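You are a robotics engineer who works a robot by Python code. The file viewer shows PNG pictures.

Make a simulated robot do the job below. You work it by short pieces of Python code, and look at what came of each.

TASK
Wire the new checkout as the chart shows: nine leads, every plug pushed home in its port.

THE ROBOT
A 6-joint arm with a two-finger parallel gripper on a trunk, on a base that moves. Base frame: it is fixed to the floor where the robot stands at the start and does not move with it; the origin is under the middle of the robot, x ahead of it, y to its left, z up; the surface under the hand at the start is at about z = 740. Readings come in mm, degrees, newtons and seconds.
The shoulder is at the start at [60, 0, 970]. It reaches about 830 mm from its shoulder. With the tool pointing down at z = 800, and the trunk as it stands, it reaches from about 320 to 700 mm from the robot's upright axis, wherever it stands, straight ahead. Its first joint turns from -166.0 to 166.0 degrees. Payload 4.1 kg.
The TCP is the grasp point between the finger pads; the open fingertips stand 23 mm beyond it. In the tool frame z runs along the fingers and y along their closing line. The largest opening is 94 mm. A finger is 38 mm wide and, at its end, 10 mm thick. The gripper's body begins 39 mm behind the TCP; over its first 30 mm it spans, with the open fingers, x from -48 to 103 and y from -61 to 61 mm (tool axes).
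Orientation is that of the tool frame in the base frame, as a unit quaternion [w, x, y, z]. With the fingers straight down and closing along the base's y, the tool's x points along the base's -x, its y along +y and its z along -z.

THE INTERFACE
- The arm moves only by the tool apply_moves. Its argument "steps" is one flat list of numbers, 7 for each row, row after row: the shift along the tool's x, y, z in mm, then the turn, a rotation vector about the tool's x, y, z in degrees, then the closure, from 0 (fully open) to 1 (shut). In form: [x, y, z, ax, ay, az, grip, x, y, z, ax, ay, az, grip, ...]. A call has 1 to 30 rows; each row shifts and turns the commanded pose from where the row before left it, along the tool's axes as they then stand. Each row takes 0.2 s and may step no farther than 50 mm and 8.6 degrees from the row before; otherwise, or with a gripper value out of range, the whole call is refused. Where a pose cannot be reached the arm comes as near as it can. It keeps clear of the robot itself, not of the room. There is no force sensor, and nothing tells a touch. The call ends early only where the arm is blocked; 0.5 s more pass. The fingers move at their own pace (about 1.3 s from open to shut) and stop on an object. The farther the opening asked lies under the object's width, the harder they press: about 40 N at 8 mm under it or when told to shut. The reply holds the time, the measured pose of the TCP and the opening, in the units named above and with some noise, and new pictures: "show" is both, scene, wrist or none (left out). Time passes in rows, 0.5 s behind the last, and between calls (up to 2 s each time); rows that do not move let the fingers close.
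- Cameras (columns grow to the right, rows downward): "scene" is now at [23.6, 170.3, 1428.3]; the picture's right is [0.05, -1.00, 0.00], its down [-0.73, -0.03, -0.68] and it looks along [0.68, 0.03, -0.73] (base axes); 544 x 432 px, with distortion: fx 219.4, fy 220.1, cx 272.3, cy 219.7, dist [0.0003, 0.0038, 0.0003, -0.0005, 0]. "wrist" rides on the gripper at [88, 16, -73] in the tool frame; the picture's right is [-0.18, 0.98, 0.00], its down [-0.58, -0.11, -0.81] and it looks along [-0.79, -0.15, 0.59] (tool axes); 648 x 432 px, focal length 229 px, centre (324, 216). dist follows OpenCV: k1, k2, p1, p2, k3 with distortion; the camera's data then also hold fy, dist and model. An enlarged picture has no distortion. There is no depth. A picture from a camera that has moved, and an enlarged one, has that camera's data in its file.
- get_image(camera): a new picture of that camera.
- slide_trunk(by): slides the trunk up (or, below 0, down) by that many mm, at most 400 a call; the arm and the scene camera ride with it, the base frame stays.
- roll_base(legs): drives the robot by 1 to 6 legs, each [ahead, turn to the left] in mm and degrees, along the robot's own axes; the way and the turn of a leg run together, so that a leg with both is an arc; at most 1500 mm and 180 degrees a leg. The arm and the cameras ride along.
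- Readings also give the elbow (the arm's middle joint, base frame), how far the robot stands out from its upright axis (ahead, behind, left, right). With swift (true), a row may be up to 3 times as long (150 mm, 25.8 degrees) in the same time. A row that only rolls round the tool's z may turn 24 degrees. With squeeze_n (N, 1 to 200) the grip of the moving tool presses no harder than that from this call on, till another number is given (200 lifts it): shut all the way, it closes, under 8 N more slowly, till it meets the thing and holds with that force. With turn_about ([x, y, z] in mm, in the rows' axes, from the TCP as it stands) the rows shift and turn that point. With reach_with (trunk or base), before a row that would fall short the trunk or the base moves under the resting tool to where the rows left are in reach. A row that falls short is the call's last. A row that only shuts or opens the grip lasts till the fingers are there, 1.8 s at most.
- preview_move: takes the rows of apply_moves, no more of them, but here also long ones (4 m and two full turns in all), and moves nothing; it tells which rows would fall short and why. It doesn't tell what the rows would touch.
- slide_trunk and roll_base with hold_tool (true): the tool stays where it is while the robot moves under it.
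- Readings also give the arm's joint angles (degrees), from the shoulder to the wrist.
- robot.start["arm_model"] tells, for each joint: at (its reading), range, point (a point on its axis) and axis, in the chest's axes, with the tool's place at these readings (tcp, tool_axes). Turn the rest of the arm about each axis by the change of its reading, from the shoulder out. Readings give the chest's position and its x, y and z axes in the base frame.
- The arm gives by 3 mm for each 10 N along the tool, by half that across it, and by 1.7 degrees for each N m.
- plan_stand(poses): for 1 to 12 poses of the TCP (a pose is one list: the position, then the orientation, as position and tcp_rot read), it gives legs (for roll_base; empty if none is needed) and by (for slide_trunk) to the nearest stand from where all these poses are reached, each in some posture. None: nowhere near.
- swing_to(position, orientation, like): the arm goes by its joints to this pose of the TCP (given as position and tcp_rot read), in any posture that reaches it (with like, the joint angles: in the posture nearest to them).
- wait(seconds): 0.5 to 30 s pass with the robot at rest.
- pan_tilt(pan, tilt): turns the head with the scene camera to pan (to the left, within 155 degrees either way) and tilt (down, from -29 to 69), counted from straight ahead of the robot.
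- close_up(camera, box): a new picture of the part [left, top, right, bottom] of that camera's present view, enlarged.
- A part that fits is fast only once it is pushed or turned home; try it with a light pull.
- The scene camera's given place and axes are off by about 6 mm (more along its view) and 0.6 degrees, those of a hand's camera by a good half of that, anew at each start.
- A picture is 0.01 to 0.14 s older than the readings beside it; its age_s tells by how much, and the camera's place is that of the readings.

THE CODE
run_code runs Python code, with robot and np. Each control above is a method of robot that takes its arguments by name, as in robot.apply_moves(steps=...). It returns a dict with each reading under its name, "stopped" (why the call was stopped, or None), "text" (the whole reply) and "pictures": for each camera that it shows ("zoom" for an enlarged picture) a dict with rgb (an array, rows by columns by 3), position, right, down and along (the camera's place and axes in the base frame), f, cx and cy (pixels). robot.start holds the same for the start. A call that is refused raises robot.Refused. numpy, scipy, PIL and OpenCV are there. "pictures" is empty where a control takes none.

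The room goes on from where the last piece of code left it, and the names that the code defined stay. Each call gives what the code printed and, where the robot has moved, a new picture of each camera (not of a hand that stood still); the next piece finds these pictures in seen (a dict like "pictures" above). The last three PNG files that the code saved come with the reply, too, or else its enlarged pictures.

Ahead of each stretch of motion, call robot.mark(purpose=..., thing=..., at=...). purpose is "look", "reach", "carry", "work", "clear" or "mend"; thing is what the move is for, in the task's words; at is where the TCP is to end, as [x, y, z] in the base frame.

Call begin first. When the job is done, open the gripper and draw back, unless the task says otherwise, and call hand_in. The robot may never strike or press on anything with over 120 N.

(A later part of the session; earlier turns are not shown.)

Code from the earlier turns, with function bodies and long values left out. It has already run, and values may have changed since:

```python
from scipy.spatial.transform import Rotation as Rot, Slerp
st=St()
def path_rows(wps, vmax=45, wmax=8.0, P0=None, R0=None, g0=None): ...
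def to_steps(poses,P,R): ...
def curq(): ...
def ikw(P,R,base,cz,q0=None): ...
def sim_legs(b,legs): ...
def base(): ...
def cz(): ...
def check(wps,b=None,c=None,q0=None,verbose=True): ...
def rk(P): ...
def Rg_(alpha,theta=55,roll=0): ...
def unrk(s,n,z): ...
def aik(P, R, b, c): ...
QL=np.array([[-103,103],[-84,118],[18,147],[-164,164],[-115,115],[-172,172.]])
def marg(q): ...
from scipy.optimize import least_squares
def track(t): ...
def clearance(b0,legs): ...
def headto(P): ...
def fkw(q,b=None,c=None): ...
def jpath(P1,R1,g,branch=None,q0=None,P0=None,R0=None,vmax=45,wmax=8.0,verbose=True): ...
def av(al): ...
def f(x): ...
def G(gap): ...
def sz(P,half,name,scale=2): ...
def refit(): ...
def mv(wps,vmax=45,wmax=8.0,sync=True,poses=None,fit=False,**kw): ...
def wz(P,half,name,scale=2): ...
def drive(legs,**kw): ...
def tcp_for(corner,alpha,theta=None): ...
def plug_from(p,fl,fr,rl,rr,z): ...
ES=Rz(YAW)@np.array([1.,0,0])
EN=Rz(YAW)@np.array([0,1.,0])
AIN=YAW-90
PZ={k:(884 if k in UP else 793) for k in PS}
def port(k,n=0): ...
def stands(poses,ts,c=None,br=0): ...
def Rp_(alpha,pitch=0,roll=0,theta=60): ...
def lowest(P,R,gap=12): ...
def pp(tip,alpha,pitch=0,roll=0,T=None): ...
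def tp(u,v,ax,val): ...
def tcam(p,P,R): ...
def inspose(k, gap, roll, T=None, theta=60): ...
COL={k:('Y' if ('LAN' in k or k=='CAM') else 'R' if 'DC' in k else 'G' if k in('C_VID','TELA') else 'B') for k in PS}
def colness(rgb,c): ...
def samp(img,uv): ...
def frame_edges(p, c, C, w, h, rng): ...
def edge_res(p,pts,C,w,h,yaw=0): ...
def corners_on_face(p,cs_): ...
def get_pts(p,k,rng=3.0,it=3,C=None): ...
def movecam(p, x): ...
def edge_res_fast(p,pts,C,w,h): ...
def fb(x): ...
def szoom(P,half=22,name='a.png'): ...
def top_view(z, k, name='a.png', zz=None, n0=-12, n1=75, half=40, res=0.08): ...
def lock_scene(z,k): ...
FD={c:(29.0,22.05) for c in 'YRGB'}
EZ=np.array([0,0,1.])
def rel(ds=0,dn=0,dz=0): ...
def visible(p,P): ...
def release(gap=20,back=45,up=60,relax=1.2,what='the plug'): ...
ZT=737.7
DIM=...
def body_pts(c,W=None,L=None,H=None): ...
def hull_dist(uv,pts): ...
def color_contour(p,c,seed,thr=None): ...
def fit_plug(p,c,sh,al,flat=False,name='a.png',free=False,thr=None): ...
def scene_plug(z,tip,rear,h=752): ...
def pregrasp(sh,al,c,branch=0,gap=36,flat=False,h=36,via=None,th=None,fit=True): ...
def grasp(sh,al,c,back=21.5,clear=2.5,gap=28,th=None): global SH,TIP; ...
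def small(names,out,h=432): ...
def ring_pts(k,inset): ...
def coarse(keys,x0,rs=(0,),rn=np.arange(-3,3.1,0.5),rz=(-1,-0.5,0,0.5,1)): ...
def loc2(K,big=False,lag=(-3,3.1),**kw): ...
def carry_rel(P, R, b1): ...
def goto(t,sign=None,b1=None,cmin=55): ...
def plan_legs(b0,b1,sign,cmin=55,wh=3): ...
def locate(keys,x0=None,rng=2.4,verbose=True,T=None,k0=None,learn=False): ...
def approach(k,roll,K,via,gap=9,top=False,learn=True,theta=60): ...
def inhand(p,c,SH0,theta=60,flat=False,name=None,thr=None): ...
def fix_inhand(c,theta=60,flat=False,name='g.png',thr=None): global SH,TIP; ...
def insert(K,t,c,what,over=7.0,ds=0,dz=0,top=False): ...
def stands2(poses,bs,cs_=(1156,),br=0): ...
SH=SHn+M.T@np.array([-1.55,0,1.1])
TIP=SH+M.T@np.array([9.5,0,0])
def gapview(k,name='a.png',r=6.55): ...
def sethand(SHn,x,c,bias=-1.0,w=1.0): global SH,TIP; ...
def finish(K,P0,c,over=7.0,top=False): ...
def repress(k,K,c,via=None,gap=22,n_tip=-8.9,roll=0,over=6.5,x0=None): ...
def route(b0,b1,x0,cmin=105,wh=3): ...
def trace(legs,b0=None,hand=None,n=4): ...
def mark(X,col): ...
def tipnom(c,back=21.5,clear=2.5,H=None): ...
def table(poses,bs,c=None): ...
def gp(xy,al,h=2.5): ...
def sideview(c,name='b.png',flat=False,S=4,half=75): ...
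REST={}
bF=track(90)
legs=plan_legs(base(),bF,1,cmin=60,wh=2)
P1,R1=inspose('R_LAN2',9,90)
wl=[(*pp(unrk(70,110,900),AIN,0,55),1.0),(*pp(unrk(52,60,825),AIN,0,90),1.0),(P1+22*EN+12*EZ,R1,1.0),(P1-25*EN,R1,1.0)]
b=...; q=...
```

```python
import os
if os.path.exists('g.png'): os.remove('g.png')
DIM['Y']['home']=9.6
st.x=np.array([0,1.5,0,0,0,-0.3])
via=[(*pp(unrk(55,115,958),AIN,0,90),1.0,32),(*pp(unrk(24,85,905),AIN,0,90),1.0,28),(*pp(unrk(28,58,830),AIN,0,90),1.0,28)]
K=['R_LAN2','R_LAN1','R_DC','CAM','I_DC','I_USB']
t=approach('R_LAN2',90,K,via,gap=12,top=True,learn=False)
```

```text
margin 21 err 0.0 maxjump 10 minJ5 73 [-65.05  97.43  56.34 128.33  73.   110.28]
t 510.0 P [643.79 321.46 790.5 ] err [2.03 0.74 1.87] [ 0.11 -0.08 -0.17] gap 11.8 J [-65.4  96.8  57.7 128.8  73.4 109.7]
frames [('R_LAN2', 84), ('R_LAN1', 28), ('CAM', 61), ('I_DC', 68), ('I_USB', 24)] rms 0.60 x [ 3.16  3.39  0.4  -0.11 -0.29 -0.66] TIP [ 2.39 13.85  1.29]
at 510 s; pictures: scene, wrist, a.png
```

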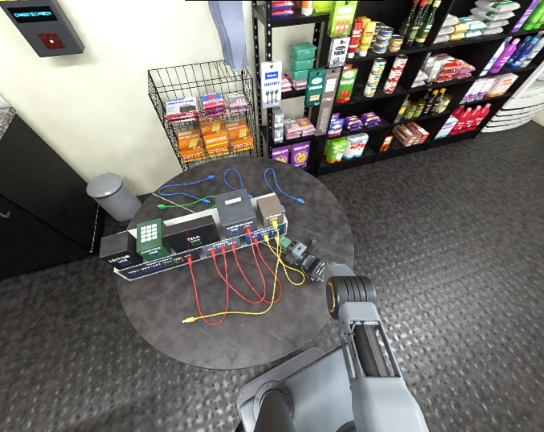

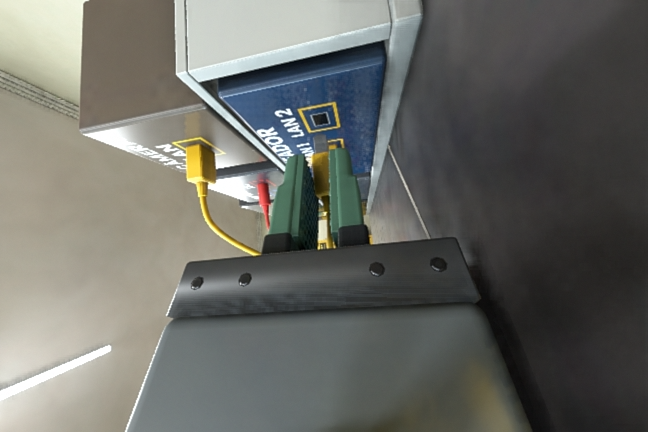

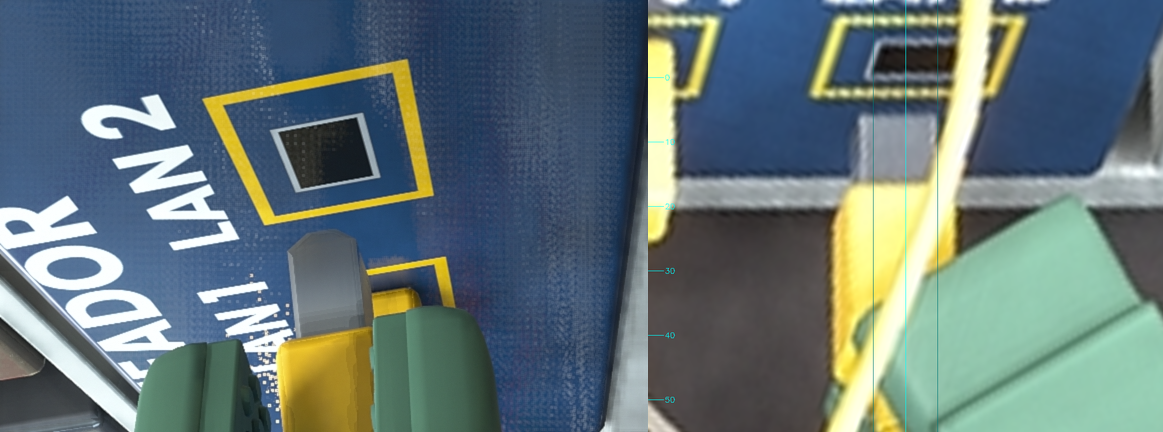

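```python
t=locate(['R_LAN2','CAM'])
t=locate(['R_LAN2','CAM','I_DC'])
zs=szoom(port('R_LAN2',20))
def lockview(zs,k,name='a.png',n1=45,dz=0):
    # shift the scene camera so that the port's frame fits, then draw the top view
    def f(x,pts): return edge_res_fast(movecam(zs,np.r_[x[0],x[1],0,0,0,0]),pts,port(k),*FD[COL[k]])
    x=np.zeros(2)
    for rng in (4,2.5):
        pts=get_pts(movecam(zs,np.r_[x[0],x[1],0,0,0,0]),k,rng)
        if len(pts)<12: print('no lock'); break
        x=least_squares(lambda y:f(y,pts),x,loss='soft_l1').x
    print('scene lock',x,len(pts)); z2=movecam(zs,np.r_[x[0],x[1],0,0,0,0]); z2['rgb']=zs['rgb']
    top_view(z2,k,name,zz=PZ[k]+dz,n1=n1,half=25,res=0.07); return z2
z2=lockview(zs,'R_LAN2',dz=t[2]+4)
```

```text
frames [('R_LAN2', 84), ('CAM', 61)] rms 0.13 x [ 3.01  3.56  0.4  -0.07 -0.31 -0.68] TIP [ 2.2  13.96  1.27]
frames [('R_LAN2', 84), ('CAM', 61), ('I_DC', 70)] rms 0.20 x [ 3.07  3.59  0.36 -0.08 -0.31 -0.69] TIP [ 2.21 13.96  1.27]
scene lock [1.56 2.89] 74
at 510 s; pictures: a.png
```

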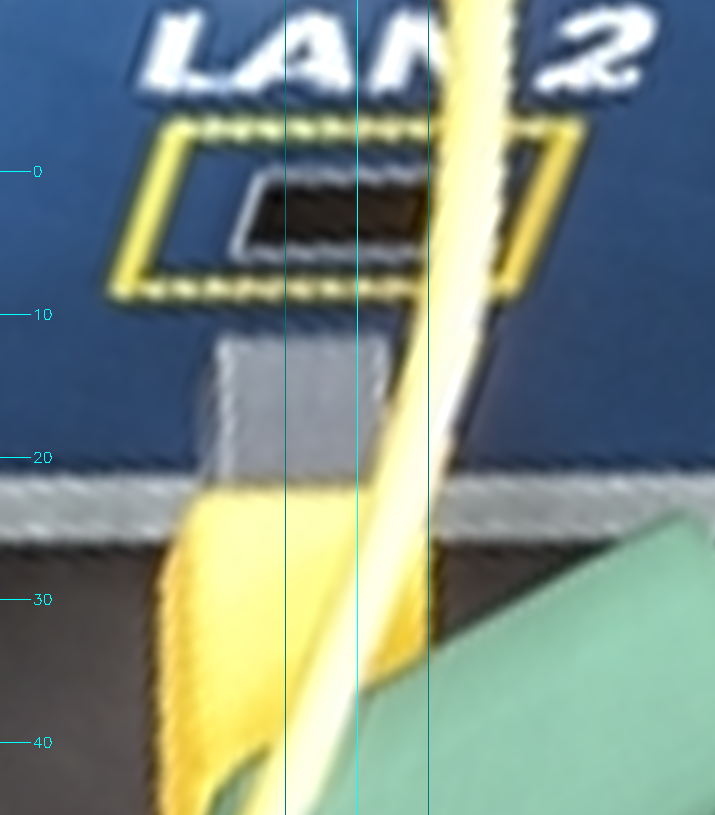

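```python
def nudge(du,da=None):
    global SH,TIP
    M=Rg_(0,60); d=M.T@np.array([-0.365*du if da is None else da,0,du]); SH=SH+d; TIP=TIP+d
nudge(-1.5)
t=locate(['R_LAN2','CAM','I_DC'])
ok=insert(['R_LAN2','CAM'],t,'Y','yellow plug in ROTEADOR LAN2',top=True); print(ok)
```

```text
frames [('R_LAN2', 84), ('CAM', 61), ('I_DC', 70)] rms 0.20 x [ 3.07  3.59  0.35 -0.08 -0.31 -0.7 ] TIP [ 3.7  13.39  1.28]
t 511.4 P [638.96 302.82 789.22] err [1.42 1.9  0.54] [-0.04 -0.19  0.2 ] gap 11.8 J [-65.5 100.4  49.3 127.4  70.6 113.9]
frames [('R_LAN2', 61), ('CAM', 41)] rms 0.26 x [ 1.43  3.04  0.45 -0.07 -0.17  0.47] TIP [-0.15 -3.24 -0.33]
t 512.6 P [638.3  291.74 789.22] err [0.73 5.1  0.61] [-0.2  -0.29  0.75] gap 11.8 J [-65.6 102.4  44.6 126.3  69.2 116.3]
frames [('R_LAN2', 36), ('CAM', 40)] rms 0.39 x [ 2.23  9.27 -0.28 -0.31 -0.43 -0.2 ] TIP [-0.33 -9.65 -0.15]
t 513.5 P [638.79 299.97 789.22] err [ 1.08 -2.85  0.43] [ 0.06 -0.05  0.01] gap 11.8 J [-65.7 101.1  47.1 127.4  69.4 114.8]
frames [('R_LAN2', 36), ('CAM', 41)] rms 0.34 x [ 2.7   1.52  0.23 -0.13 -0.32 -0.39] TIP [ 0.02 -9.69 -0.09]
depth pressed -9.65, pulled -9.69
True
at 513 s; pictures: scene, wrist, a.png
```

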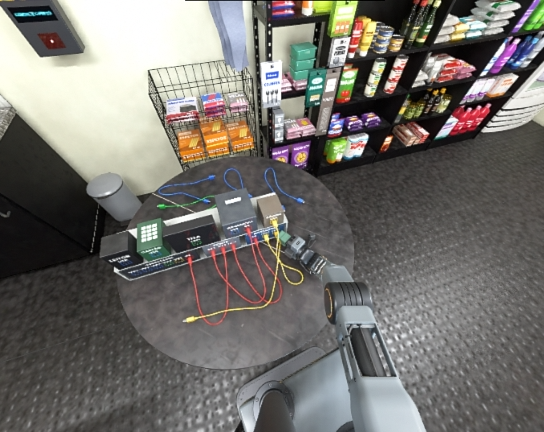

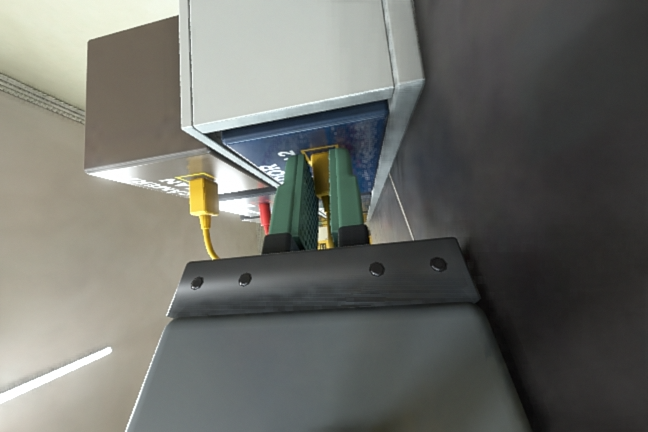

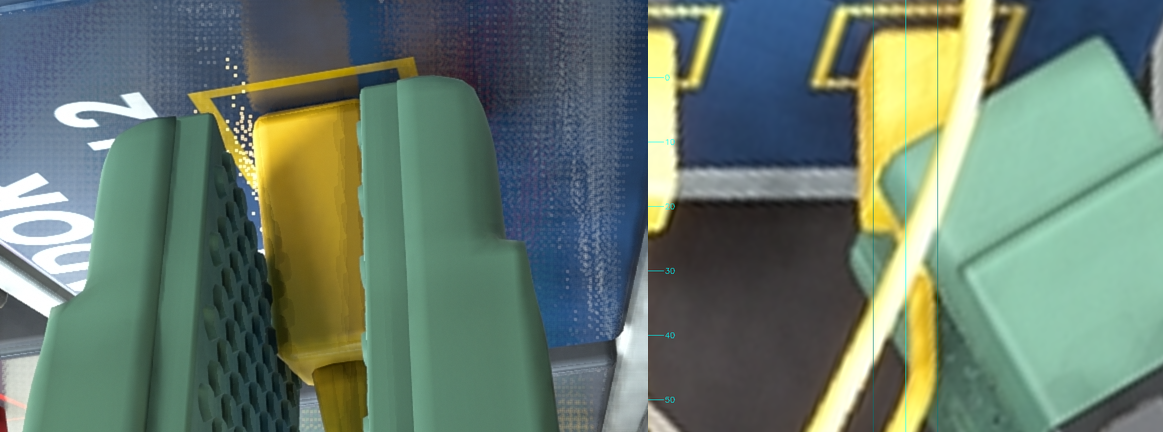

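```python
wz(port('CAM',3),54,'b.png',1)
release(gap=22,back=45,up=70,relax=1.5,what='yellow plug in ROTEADOR LAN2')
z=sz(unrk(420,220,745),45,'a.png')
```

```text
t 516.8 P [609.65 356.62 859.22] err [ 1.49 -0.01 -0.46] [ 0.07 -0.08 -0.05] gap 21.8 J [-59.8  81.6  77.8 124.2  78.1 107. ]
at 517 s; pictures: scene, wrist, b.png, a.png
```

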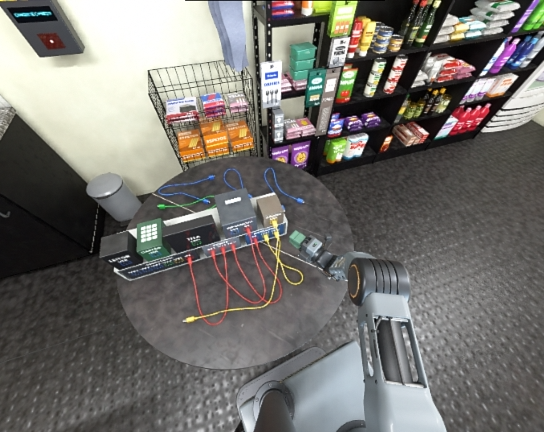

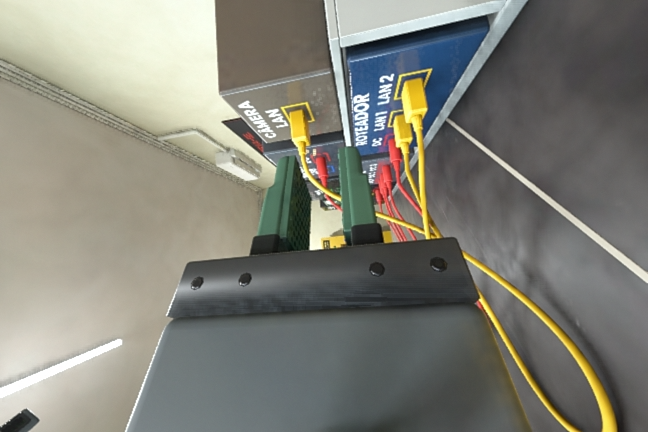

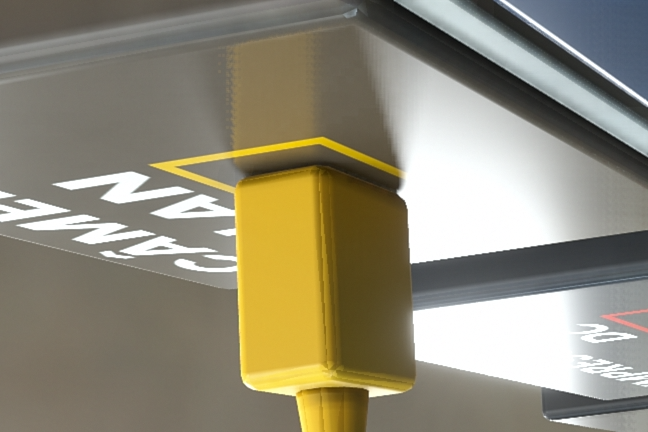

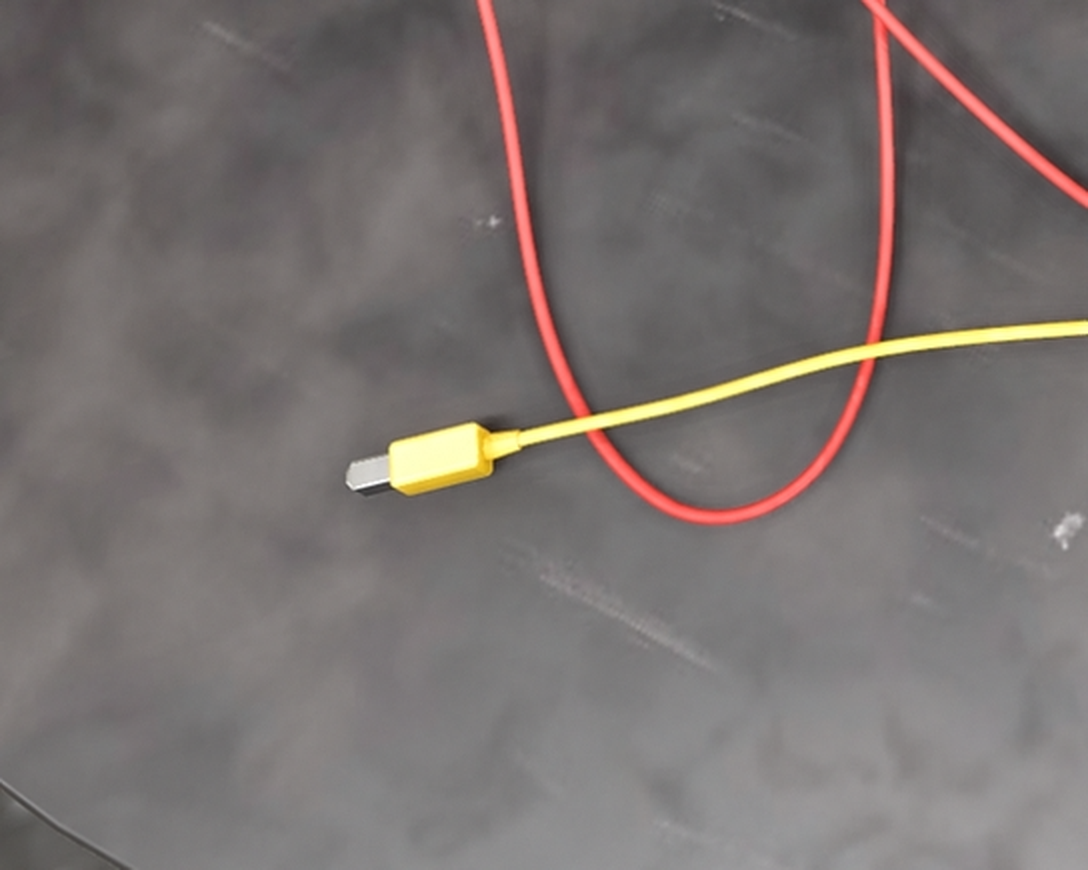

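```python
shF,alF=scene_plug(z,(346,479),(487,448),748); print(rk(shF))
TY=tipnom('Y')
pl=[gp(shF[:2],alF),inspose('C_LAN',-10,-90,TY),inspose('C_LAN',50,-90,TY)]
bs=[track(t) for t in (40,45,50,55,60)]+[np.array([x,y,h]) for h in (175,190) for y in (880,950) for x in (1200,1300,1400)]
table(pl,bs); print([clearance(b,[[1,0]]) for b in bs])
```

```text
scene plug [1083.55  454.5   748.  ] -10.0 len 41.0
[462.73 215.95 748.  ]
[1444.  764.  162.]   16/16    -11/24    -15/27   [-49. 100.  34.  35.  97.  29.]
[1380.  785.  162.]   28/15     -2/14     -5/17   [-55.  90.  57.  39.  85.  24.]
[1316.  806.  162.]   33/12      5/5       5/6    [-61.  85.  70.  46.  77.  21.]
[1252.  827.  162.]   34/10     -3/-3     -3/-3   [-69.  82.  78.  53.  71.  18.]
[1188.  847.  162.]   26/8     -11/-11   -13/-13  [-77.  80.  83.  61.  67.  17.]
[1200  880  175]   35/12      2/2       1/1    [-64.  82.  78.  60.  69.  20.]
[1300  880  175]   28/19     12/14     10/15   [-55.  89.  59.  50.  79.  28.]
[1400  880  175]    x         0/19     -2/25   
[1200  950  175]   28/24      3/3       2/2    [-68.  89.  58.  60.  74.  33.]
[1300  950  175]    6/6       5/5      13/14   [-59. 105.  24.  51.  89.  45.]
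[1400  950  175]    x         x         1/18   
[1200  880  190]   37/9      17/17     16/16   [-48.  81.  81.  60.  68.  18.]
[1300  880  190]   30/17     11/24      9/28   [-38.  87.  63.  49.  78.  26.]
[1400  880  190]    x         0/21     -3/27   
[1200  950  190]   30/21     13/13     17/17   [-52.  87.  63.  60.  72.  30.]
[1300  950  190]   18/18     13/13     12/23   [-43.  99.  37.  51.  85.  39.]
[1400  950  190]    x         x         0/20   
[(267, 337), (225, 275), (187, 217), (153, 165), (125, 128), (193, 154), (263, 249), (338, 346), (247, 193), (312, 275), (384, 365), (241, 210), (312, 308), (389, 407), (293, 224), (360, 321), (433, 419)]
at 517 s; pictures: none, as the robot has not moved
```

```python
bF=np.array([1325,850,176.])
legs=route(base(),bF,[[-330,-26],[-200,18]],cmin=70); table(pl,[bF])
Pp,Rp=tcp_for(np.r_[shF[:2],ZT+190]-22*av(alF),alF)
Pc,Rc=carry_rel(Pp,Rp,bF); print(rk(Pc))
ps=jpath(Pc,Rc,G(34),branch=0); print('lowest',min(min(lowest(p,Rr)) for p,Rr,g in ps),'n',min(rk(p)[1] for p,Rr,g in ps), [rk(p).round() for p,Rr,g in ps[::3]])
robot.mark(purpose='reach', thing='other plug of the yellow lead, for COMPUTADOR LAN', at=list(gp(shF[:2],alF)[0]))
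```

```text
legs [[-332, -21.5], [-195, 14.6]] end [1324.87  850.21 -184.  ] clear (90, 92)
[1325.  850.  176.]   29/17      7/19      5/20   [-49.  88.  61.  46.  80.  25.]
[-40.82 244.71 955.65]
q [-59.8  81.6  77.8 124.2  78.1 107. ] -> [-49.24  57.74  84.64  45.6   84.58  30.24] rows 18 marg 30 minz 868
lowest 809.3503949339924 n 93.35810590359726 [array([ -1.,  93., 868.]), array([  6., 108., 890.]), array([  8., 130., 908.]), array([  4., 156., 923.]), array([ -6., 186., 936.]), array([-25., 221., 948.])]
at 517 s; pictures: none, as the robot has not moved
```

```python
mv([],poses=ps)
r=drive(legs)
p=headto(unrk(450,100,790))
table(pl,[base()])
sh,al=pregrasp(shF,alF,'Y',gap=34,h=40,fit=False) or (shF,alF)
sh,al=fit_plug(st.wf,'Y',sh,al,thr=40)
```

```text
t 521.2 P [582.65 513.5  955.65] err [-0.06  0.52  1.61] [ 0.28  0.16 -0.05] gap 33.5 J [-49.4  57.1  85.5  45.5  84.3  30.5]
t 525.0 base [1322.1, 854.2, 176.8] pos [1054.4, 461.0, 957.5] None []
refit n=1 [ 0.22  0.32  0.08 -0.11 -0.03 -0.01]
[1322.  854.  177.]   29/17      8/19      6/21   [-49.  88.  61.  47.  80.  26.]
q [-49.4  57.2  85.3  45.4  84.4  30.6] -> [-48.95  75.16  73.36  46.59  80.11  25.98] rows 4 marg 35 minz 841
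lowest on the way 814
t 527.8 P [1051.63  460.12  805.65] err [ 0.3  -0.63 -1.19] [ 0.06 -0.04  0.11] gap 33.5 J [-49.   81.2  68.3  46.7  79.3  25.4]
refit n=2 [ 0.18 -0.29 -0.6   0.02 -0.02  0.06]
plug shoulder [1083.48  458.62] alpha -8.8 dW 0.11 dL 0.30 inliers 455
at 528 s; pictures: scene, wrist, a.png
```

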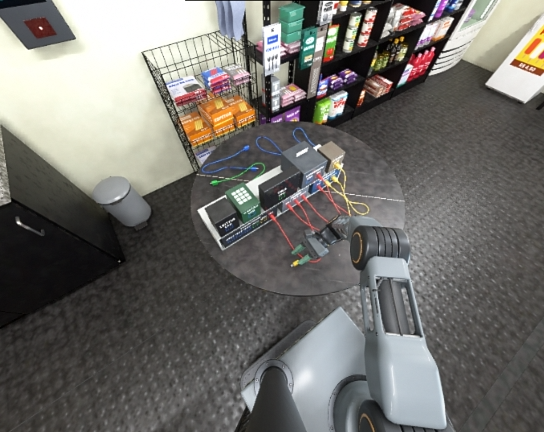

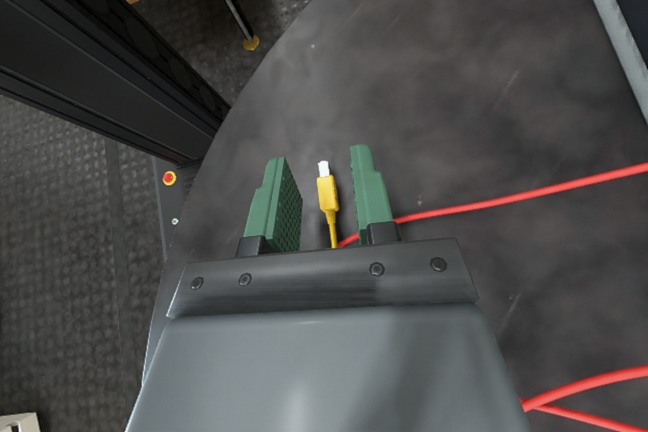

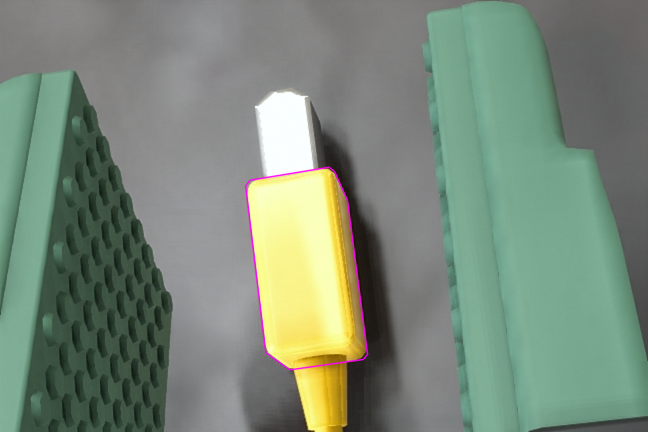

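```python
grasp(sh,al,'Y',back=22.3,clear=2.3)
SHn=SH.copy()
x=inhand(wz(st.P+st.R@SHn,54,'g.png',1),'Y',SHn,name='g.png',thr=40)
sethand(SHn,x,'Y',bias=0,w=0.1)
def wristp(P,R): return P-177*R[:,2]
def jcross(P1,R1,g,branch=1,P0=None,R0=None,q0=None,zmin=800,vmax=40,wmax=7.5,bump=None,verbose=True):
    # wrist joints go straight; the wrist centre goes along an arch, so that the hand stays above zmin
    q0=curq() if q0 is None else q0; P0=st.P if P0 is None else P0; R0=st.R if R0 is None else R0
    q1=aik(P1,R1,base(),cz())[branch]; N=160; ts=np.linspace(0,1,N+1); w0,w1=wristp(P0,R0),wristp(np.array(P1),R1)
    for h in ([bump] if bump is not None else np.arange(0,300,15)):
        F=[];Q=[]
        for t in ts:
            w=w0+(w1-w0)*t+[0,0,h*np.sin(np.pi*t)]
            s=aik(w+[0,0,-177],Rg_(0,0),base(),cz())
            if not s: F=None; break
            q=np.r_[s[0][:3],(q0+(q1-q0)*t)[3:]]; Q.append(q); F.append(fkw(q))
        if F is None: raise ValueError('out of reach at bump %s'%h)
        e0=P0-F[0][0]; e1=np.array(P1)-F[-1][0]
        r0=Rot.from_matrix(R0@F[0][1].T).as_rotvec(); r1=Rot.from_matrix(R1@F[-1][1].T).as_rotvec()
        F=[(p+e0*(1-t)+e1*t,Rot.from_rotvec(r0*(1-t)+r1*t).as_matrix()@R) for (p,R),t in zip(F,ts)]
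        low=[min(min(lowest(p,R)),(p+R@TIP)[2]-6) for p,R in F]
        if min(low)>=min(zmin,low[0]-1,low[-1]-1): break
    cost=np.r_[0,np.cumsum([max(np.linalg.norm(F[i+1][0]-F[i][0])/vmax,np.degrees(Rot.from_matrix(F[i][1].T@F[i+1][1]).magnitude())/wmax,np.abs(Q[i+1]-Q[i]).max()/11) for i in range(N)])]
    n=int(np.ceil(cost[-1]*1.08))+1
    idx=[int(np.argmin(np.abs(cost-cost[-1]*i/n))) for i in range(1,n+1)]; idx[-1]=N
    if verbose: print('q',q0.round(),'->',q1.round(),'rows',n,'bump',h,'lowest %.0f'%min(low),'marg %.0f'%min(np.min(np.minimum(q-QL[:,0],QL[:,1]-q)) for q in Q))
    return [(F[i][0],F[i][1],g) for i in idx]
Pl=st.P+[0,0,70]; ql=aik(Pl,st.R,base(),cz())[0]
Pv,Rv=inspose('C_LAN',70,-90); Pv=Pv+[0,0,75]+15*ES
ps=jcross(Pv,Rv,1.0,P0=Pl,R0=st.R,q0=ql)
anchor=port('R_LAN2',45)
for p_,R_,g in ps[::2]:
    rear=p_+R_@(SH+Rg_(0,60).T@np.array([-37,0,0])); print(rk(p_+R_@TIP).round(),'tether %.0f'%np.linalg.norm(rear-anchor))
```

```text
t 529.0 P [1051.15  463.64  767.95] err [-0.51 -0.3   0.27] [ 0.16 -0.01  0.05] gap 28.1 J [-48.9  88.1  61.   45.7  80.1  25.4]
t 530.0 P [1051.15  463.64  767.95] err [-0.57 -0.39  0.17] [ 0.16 -0.    0.05] gap 11.7 J [-48.9  88.1  60.9  45.7  80.1  25.4]
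TIP [ 3.2   0.   48.06]
in hand: ahead 0.58 up 0.19 yaw -0.18 n 229
TIP [ 3.54  0.   48.6 ]
q [-49.  76.  73.  46.  81.  26.] -> [-84.  75. 102.  24. -87.  89.] rows 22 bump 150 lowest 804 marg 19
[473. 218. 814.] tether 416
[465. 214. 810.] tether 412
[449. 208. 810.] tether 402
[429. 199. 816.] tether 389
[405. 186. 826.] tether 375
[386. 171. 839.] tether 364
[372. 153. 852.] tether 358
[371. 134. 861.] tether 358
[384. 112. 864.] tether 367
[412.  91. 864.] tether 386
[451.  74. 864.] tether 416
at 530 s; pictures: scene, wrist, g.png
```

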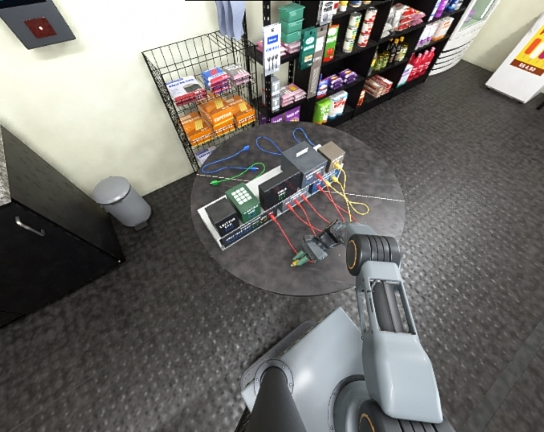

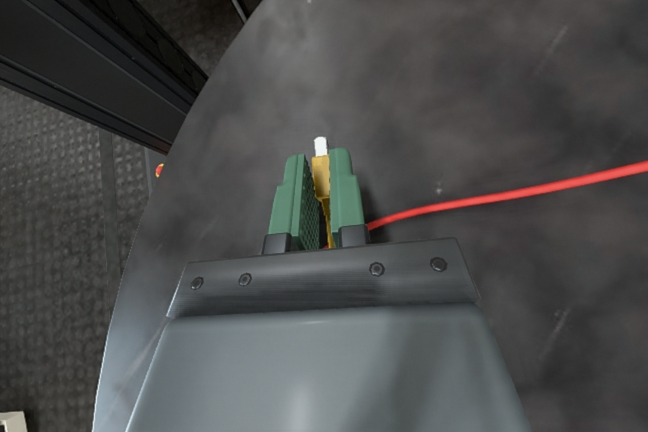

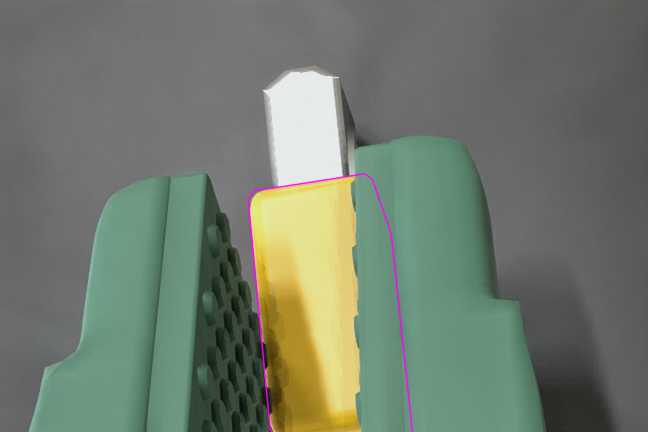

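```python
pre=path_rows([(Pl,None,1.0,25)])
r=robot.preview_move(steps=to_steps(pre+ps,st.P,st.R)); print(r['text'])
robot.mark(purpose='carry', thing='yellow plug to COMPUTADOR LAN', at=list(inspose('C_LAN',12,-90)[0]))
if 'every row' in r['text']:
    r=mv([],poses=pre+ps)
```

```text
every row is in reach
t 535.6 P [1105.29  350.9   865.66] err [-0.89 -0.4   0.12] [-0.11 -0.07  0.06] gap 11.7 J [-84.   74.7 102.4  24.3 -87.3  88.9]
at 536 s; pictures: scene, wrist
```

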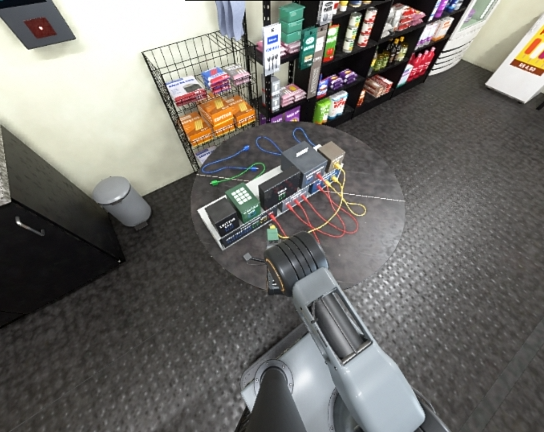

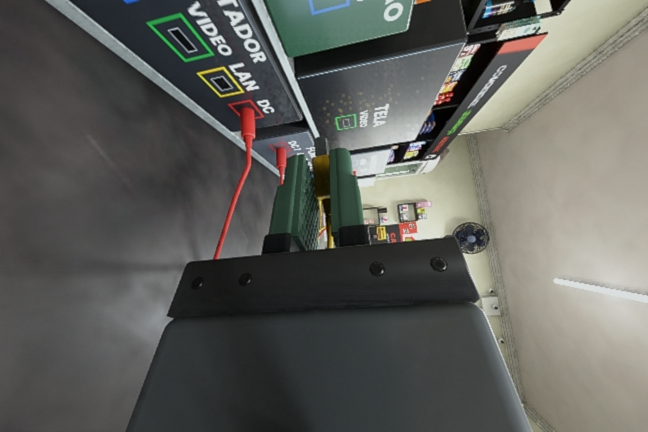

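```python
st.x=np.array([0,1.5,0.5,-0.2,-0.2,0.])
K=['C_LAN','C_VID','C_USB3','C_DC','CARTAO','TELA']
t=approach('C_LAN',-90,K,[],gap=12,top=False,learn=False)
z2=lockview(szoom(port('C_LAN',20)),'C_LAN','b.png',dz=t[2]+4)
```

```text
margin 27 err 0.0 maxjump 10 minJ5 78 [-82.64  91.08  75.8   23.43 -77.94  84.82]
t 537.1 P [1086.83  293.91  790.66] err [-1.22 -0.63  0.09] [-0.04 -0.09  0.07] gap 11.7 J [-82.7  91.1  75.7  23.6 -77.8  84.9]
frames [('C_LAN', 77), ('C_VID', 84), ('C_DC', 32), ('CARTAO', 53), ('TELA', 50)] rms 0.18 x [-0.65  0.05  2.2   0.2  -0.31  0.23] TIP [-0.3  11.55  1.3 ]
scene lock [-2.08  1.18] 61
at 537 s; pictures: scene, wrist, a.png, b.png
```

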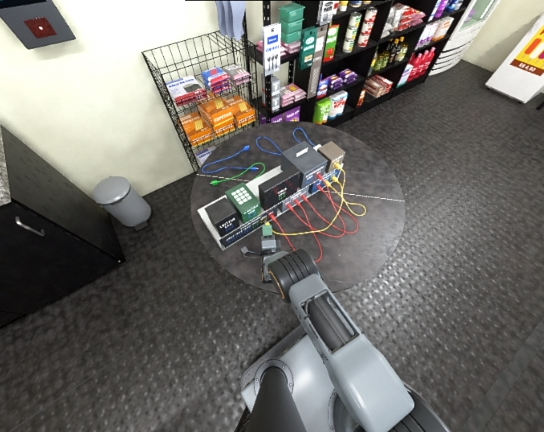

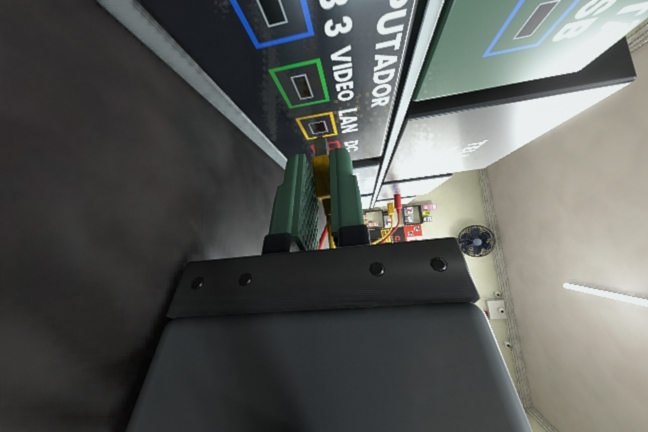

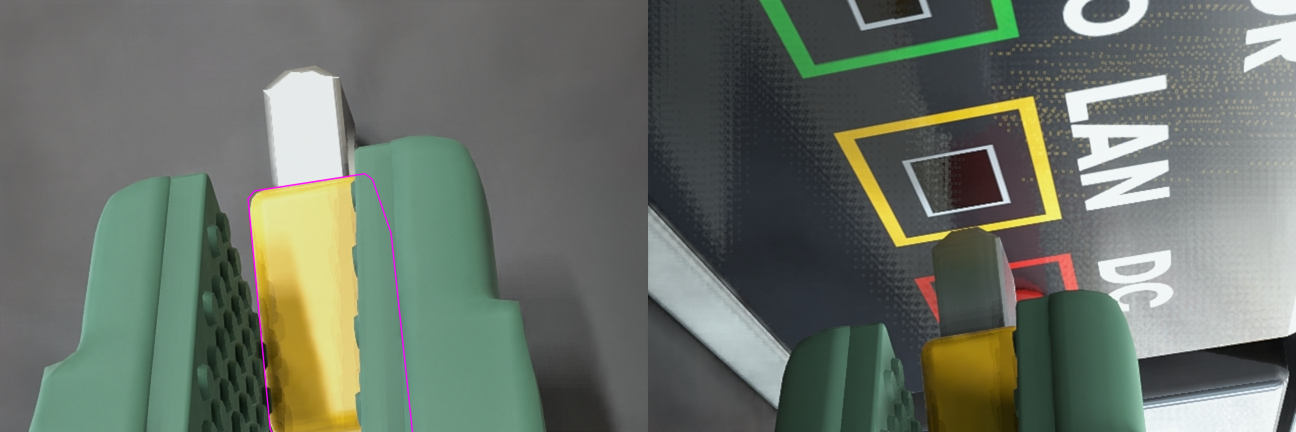

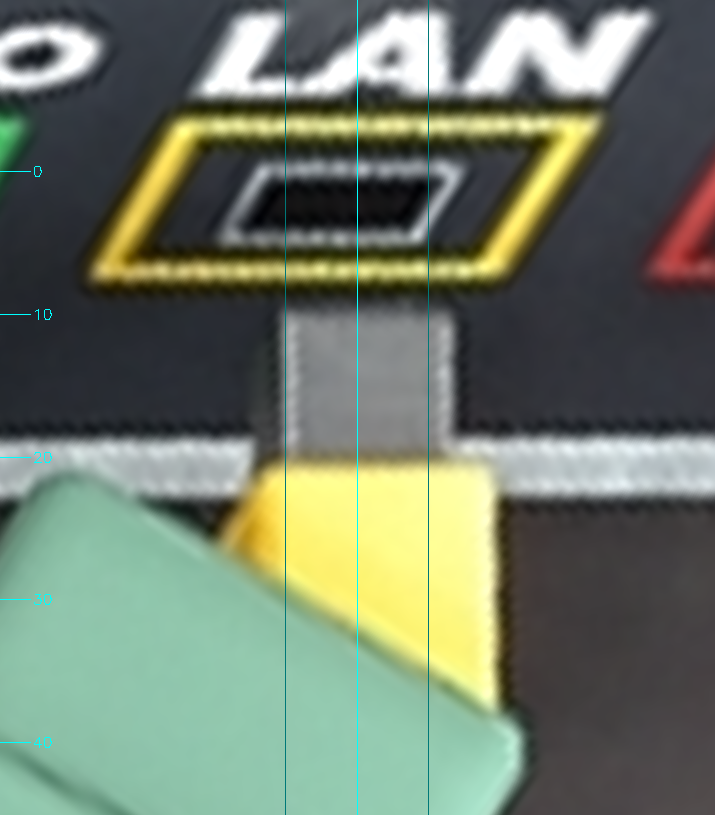

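```python
nudge(-0.4)
t=locate(['C_LAN','C_VID','CARTAO'])
ok=insert(['C_LAN','C_VID','CARTAO'],t,'Y','yellow plug in COMPUTADOR LAN',top=True); print(ok)
```

```text
frames [('C_LAN', 77), ('C_VID', 84), ('CARTAO', 53)] rms 0.14 x [-0.58 -0.01  2.17  0.16 -0.29  0.19] TIP [-0.65 11.43  1.3 ]
t 538.4 P [1086.46  276.97  789.36] err [-0.73  0.34  2.07] [ 0.12 -0.12 -0.14] gap 11.7 J [-83.2  92.3  71.5  24.7 -75.1  83.4]
frames [('C_VID', 84), ('CARTAO', 75)] rms 0.08 x [-0.6   1.87  2.77  0.27 -0.28 -0.05] TIP [-0.31 -3.01  0.49]
t 539.7 P [1085.79  265.89  789.36] err [-0.22  5.35  1.47] [-0.18  0.06 -0.49] gap 11.7 J [-83.4  93.4  68.8  25.4 -74.   82.5]
frames [('C_VID', 84), ('CARTAO', 51)] rms 0.16 x [-0.36  5.1   2.08  0.07 -0.13 -0.44] TIP [ -0.53 -10.     0.39]
t 540.4 P [1086.27  273.78  789.36] err [-1.24 -1.81  1.15] [-0.12 -0.15  0.09] gap 11.7 J [-83.1  92.8  69.9  24.4 -74.2  83.1]
frames [('C_VID', 84), ('CARTAO', 55)] rms 0.11 x [-0.91 -1.62  2.43  0.14 -0.23  0.05] TIP [-0.53 -9.99  0.41]
depth pressed -10.00, pulled -9.99
True
at 540 s; pictures: scene, wrist, a.png
```

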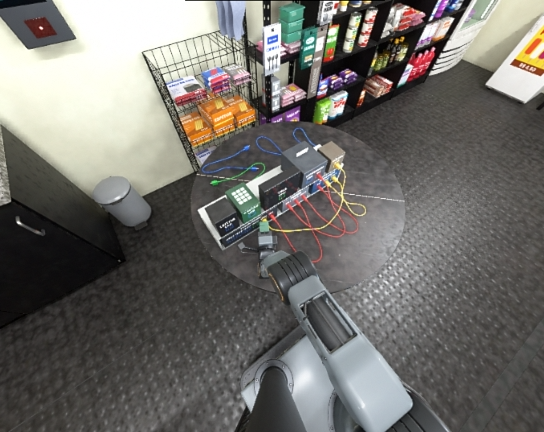

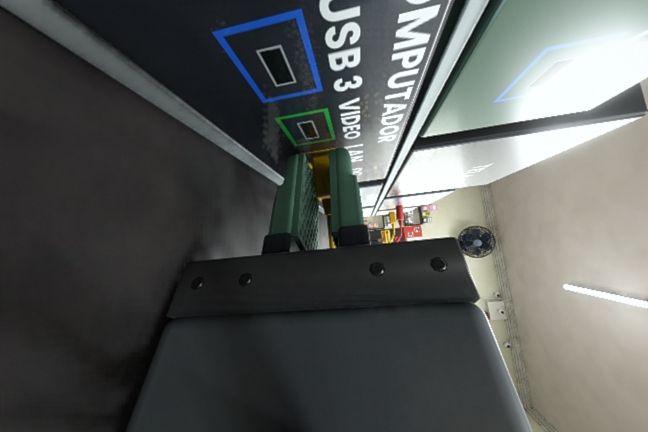

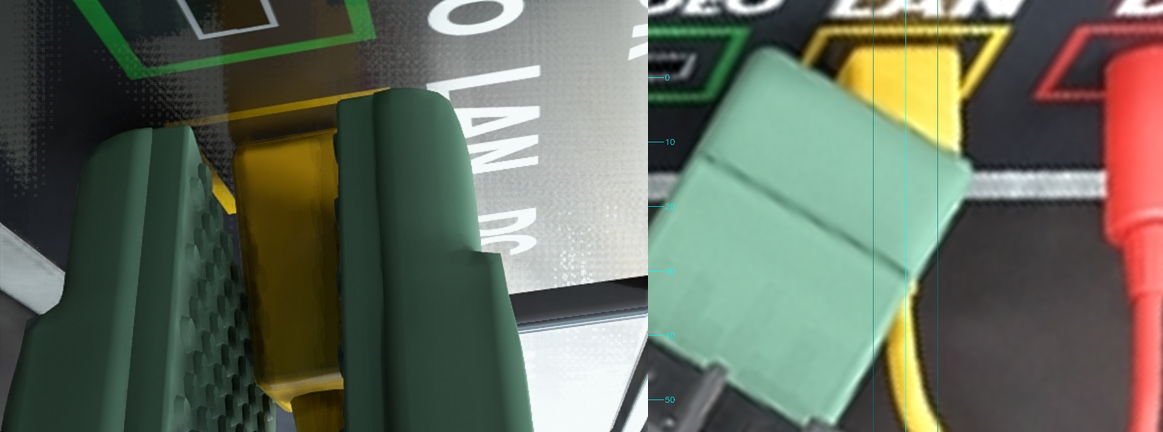

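```python
release(gap=22,back=45,up=80,relax=1.5,what='yellow plug in COMPUTADOR LAN')
bD=np.array([1522,-186,91.])
pl=[gp(REST['gS'][0][:2],REST['gS'][1]),gp(REST['gN'][0][:2],REST['gN'][1]),gp(REST['bN'][0][:2],REST['bN'][1]),gp(REST['bS'][0][:2],REST['bS'][1])]
for c in (1156,1100): table(pl,[bD,np.array([1505,-190,100.]),np.array([1510,-150,100.])],c)
legs=route(base(),np.array([1590,259,88.]),[[-80,-36],[-620,-53]],cmin=70)
```

```text
t 543.3 P [1122.01  326.51  869.36] err [-1.65 -0.5   2.49] [-0.04 -0.12  0.05] gap 21.8 J [-86.9  74.4  98.9  27.4 -84.   87. ]
[1522. -186.   91.]    x         x         9/9       2/2    
[1505. -190.  100.]   12/-8      9/0      18/11      0/0    [-72.  98.  40.   8. 102.   6.]
[1510. -150.  100.]   12/-4     10/-2     13/13      7/4    [-76.  98.  39.  11. 102.   9.]
[1522. -186.   91.]    7/-7      4/0       9/9       2/2    [-82.  92.  40.   9. 107.   7.]
[1505. -190.  100.]   14/-8     13/0      18/12      0/0    [-72.  85.  54.   8. 100.   6.]
[1510. -150.  100.]   15/-4     13/-3     13/13      8/4    [-76.  85.  54.  11. 100.   8.]
legs [[-34, -40.4], [-648, -48.4]] end [1590.09  258.69   88.  ] clear (97, 102)
at 543 s; pictures: scene, wrist
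```

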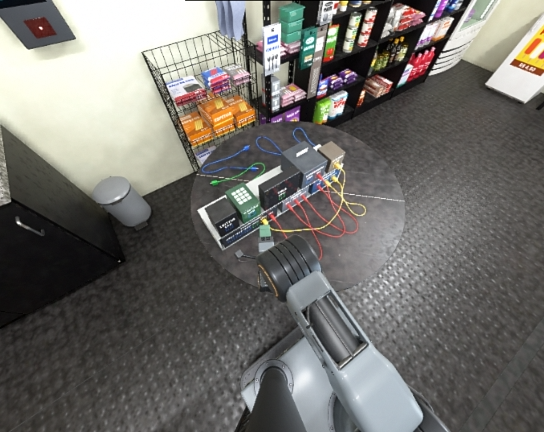

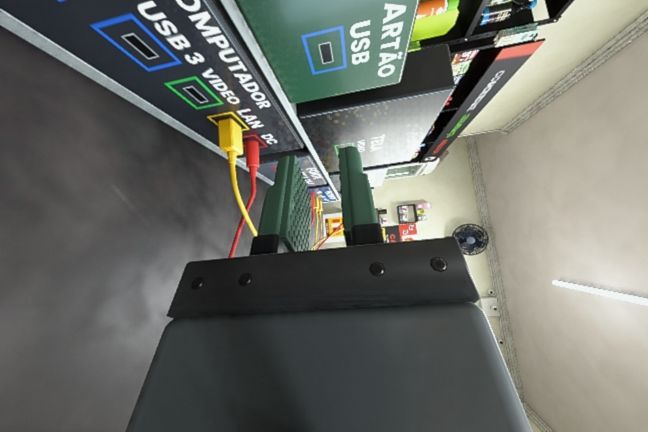

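```python
bD=np.array([1510,-175,98.])
Pc,Rc=carry_rel(np.array([1075,-110,1040.]),Rg_(-62,60),bD); print(rk(Pc),[ (q.round(),round(marg(q))) for q in aik(Pc,Rc,base(),cz())])
ps=jcross(Pc,Rc,G(34),branch=0,zmin=850)
print([rk(p_).round() for p_,R_,g in ps[::3]])
Pg,Rg=carry_rel(*pl[0],bD)
r=robot.preview_move(steps=to_steps(ps+[(Pg+[0,0,45],Rg,G(34)),(Pg,Rg,G(34))],st.P,st.R)); print(len(ps),r['text'])
legs2=route(np.array([1590,259,88.]),bD,[[-220,-18],[-225,26]],cmin=50); trace(legs2,b0=[1590,259,88.],n=2)
```

```text
[ 553.53  207.02 1040.  ] [(array([-66.,  47.,  88.,  39.,  94.,  31.]), 21), (array([ -66.,   47.,   88., -141.,  -94., -149.]), 21)]
q [-87.  74.  99.  27. -84.  87.] -> [-66.  47.  88.  39.  94.  31.] rows 23 bump 45 lowest 815 marg 16
[array([500.,  90., 867.]), array([478.,  94., 861.]), array([475., 108., 862.]), array([487., 124., 873.]), array([509., 143., 895.]), array([532., 162., 927.]), array([549., 182., 969.]), array([ 555.,  201., 1022.])]
23 every row is in reach
legs [[-499, -15.6], [57, 25.6]] end [1510.06 -174.87   98.  ] clear (92, 49)
[1564.   11.   80.] corners x 1257.0 1872.0 y -287.0 309.0 hand None
[1505. -231.   72.] corners x 1172.0 1838.0 y -556.0 94.0 hand None
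[1511. -203.   85.] corners x 1222.0 1799.0 y -481.0 74.0 hand None
[1510. -175.   98.] corners x 1209.0 1811.0 y -466.0 116.0 hand None
at 543 s; pictures: scene, wrist
```

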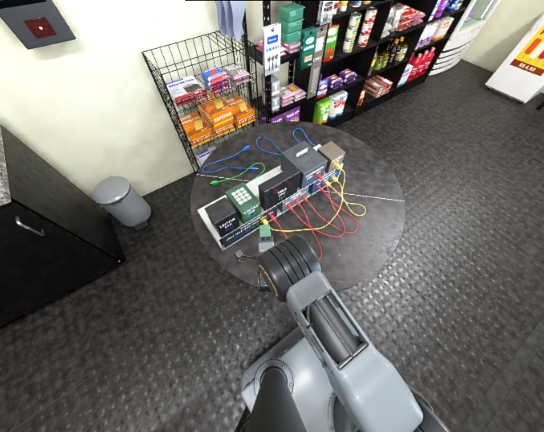

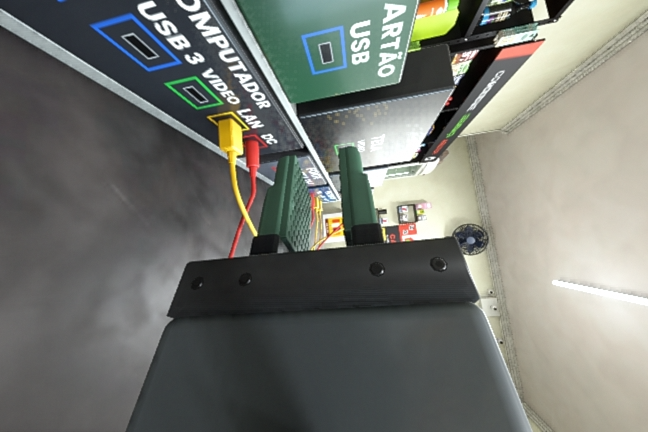

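```python
HP=np.array([[x,y,z] for x in(-48,30) for y in(-50,50) for z in(-39,-100)]+[[x,y,23] for x in(-19,19) for y in(-25,25)]+[[103,y,z] for y in(-5,38) for z in(-55,-100)]+[[x,y,-177] for x in(-50,50) for y in (-50,50)])
def rackdist(poses,tip=False):
    best=1e9
    for p_,R_,g in poses:
        w=np.vstack([HP,TIP]) if tip else HP
        for X in w@R_.T+p_:
            s,n,z_=rk(X); top=1005 if 110<s<260 else 978 if s<450 else 945
            best=min(best,np.linalg.norm([max(-s,s-668,0),max(n,-185-n,0),max(z_-top,0)]))
    return round(best)
print(rackdist(ps))
robot.mark(purpose='reach', thing='green lead for COMPUTADOR VIDEO to TELA', at=list(pl[0][0]))
if rackdist(ps)>20:
    mv([],poses=ps)
    r=drive(legs)
    bD=np.array([1516,-180,93.5])
    legs2=route(base(),bD,[[-220,-17],[-225,22]],cmin=35); trace(legs2,n=2)
```

```text
56
t 549.0 P [1173.65  440.11 1040.  ] err [0.05 0.76 0.84] [ 0.14  0.01 -0.03] gap 33.8 J [-66.3  46.6  88.1  38.9  94.1  31.2]
t 554.5 base [1591.6, 263.2, 89.5] pos [1170.8, 392.4, 1041.7] None []
refit n=1 [ 0.28  0.89 -0.53 -0.04 -0.01 -0.04]
legs [[-313, -19.5], [-140, 23.5]] end [1516.22 -180.9    93.5 ] clear (74, 34)
[1577.  108.   80.] corners x 1268.0 1886.0 y -192.0 407.0 hand None
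[1536.  -43.   70.] corners x 1197.0 1876.0 y -376.0 289.0 hand None
[1519. -111.   82.] corners x 1217.0 1821.0 y -403.0 181.0 hand None
[1516. -181.   94.] corners x 1233.0 1799.0 y -453.0 91.0 hand None
at 555 s; pictures: scene, wrist
```

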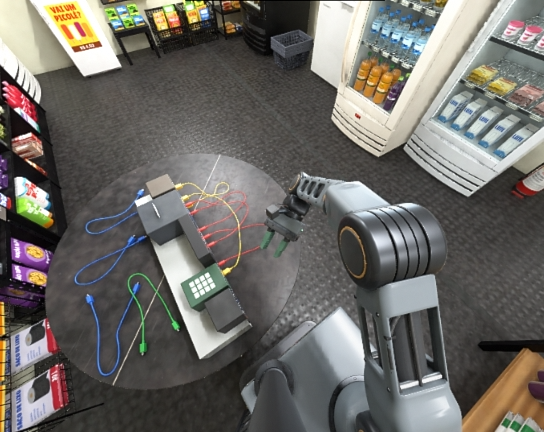

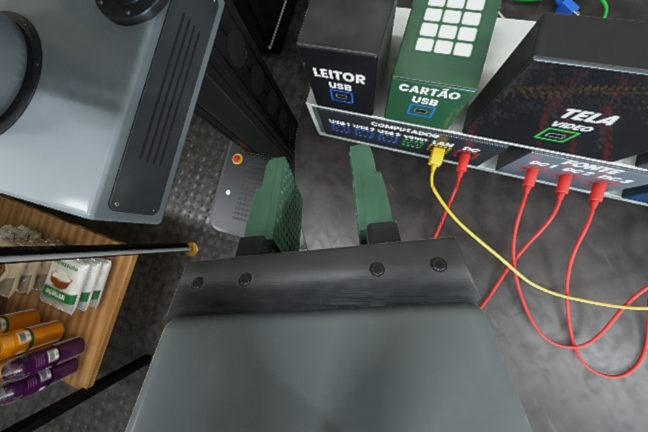

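```python
legs2=route(base(),np.array([1518,-195,92.5]),[[-240,-17],[-225,20]],cmin=45)
r=drive(legs2)
p=headto([1050,-80,745])
for c in (1156,1110): table(pl,[base()],c)
z=sz([1060,-70,745],45,'a.png')
```

```text
legs [[-333, -18.1], [-134, 21.1]] end [1517.92 -195.75   92.5 ] clear (85, 43)
t 558.1 base [1517.0, -194.3, 91.8] pos [1089.2, -85.2, 1042.0] None []
refit n=1 [ 0.53  0.93 -0.35  0.05  0.04  0.02]
[1517. -194.   92.]    x         x        10/10      0/1    
[1517. -194.   92.]    8/-8      6/0      10/10      0/1    [-80.  92.  41.   8. 106.   7.]
at 559 s; pictures: scene, wrist, a.png
```

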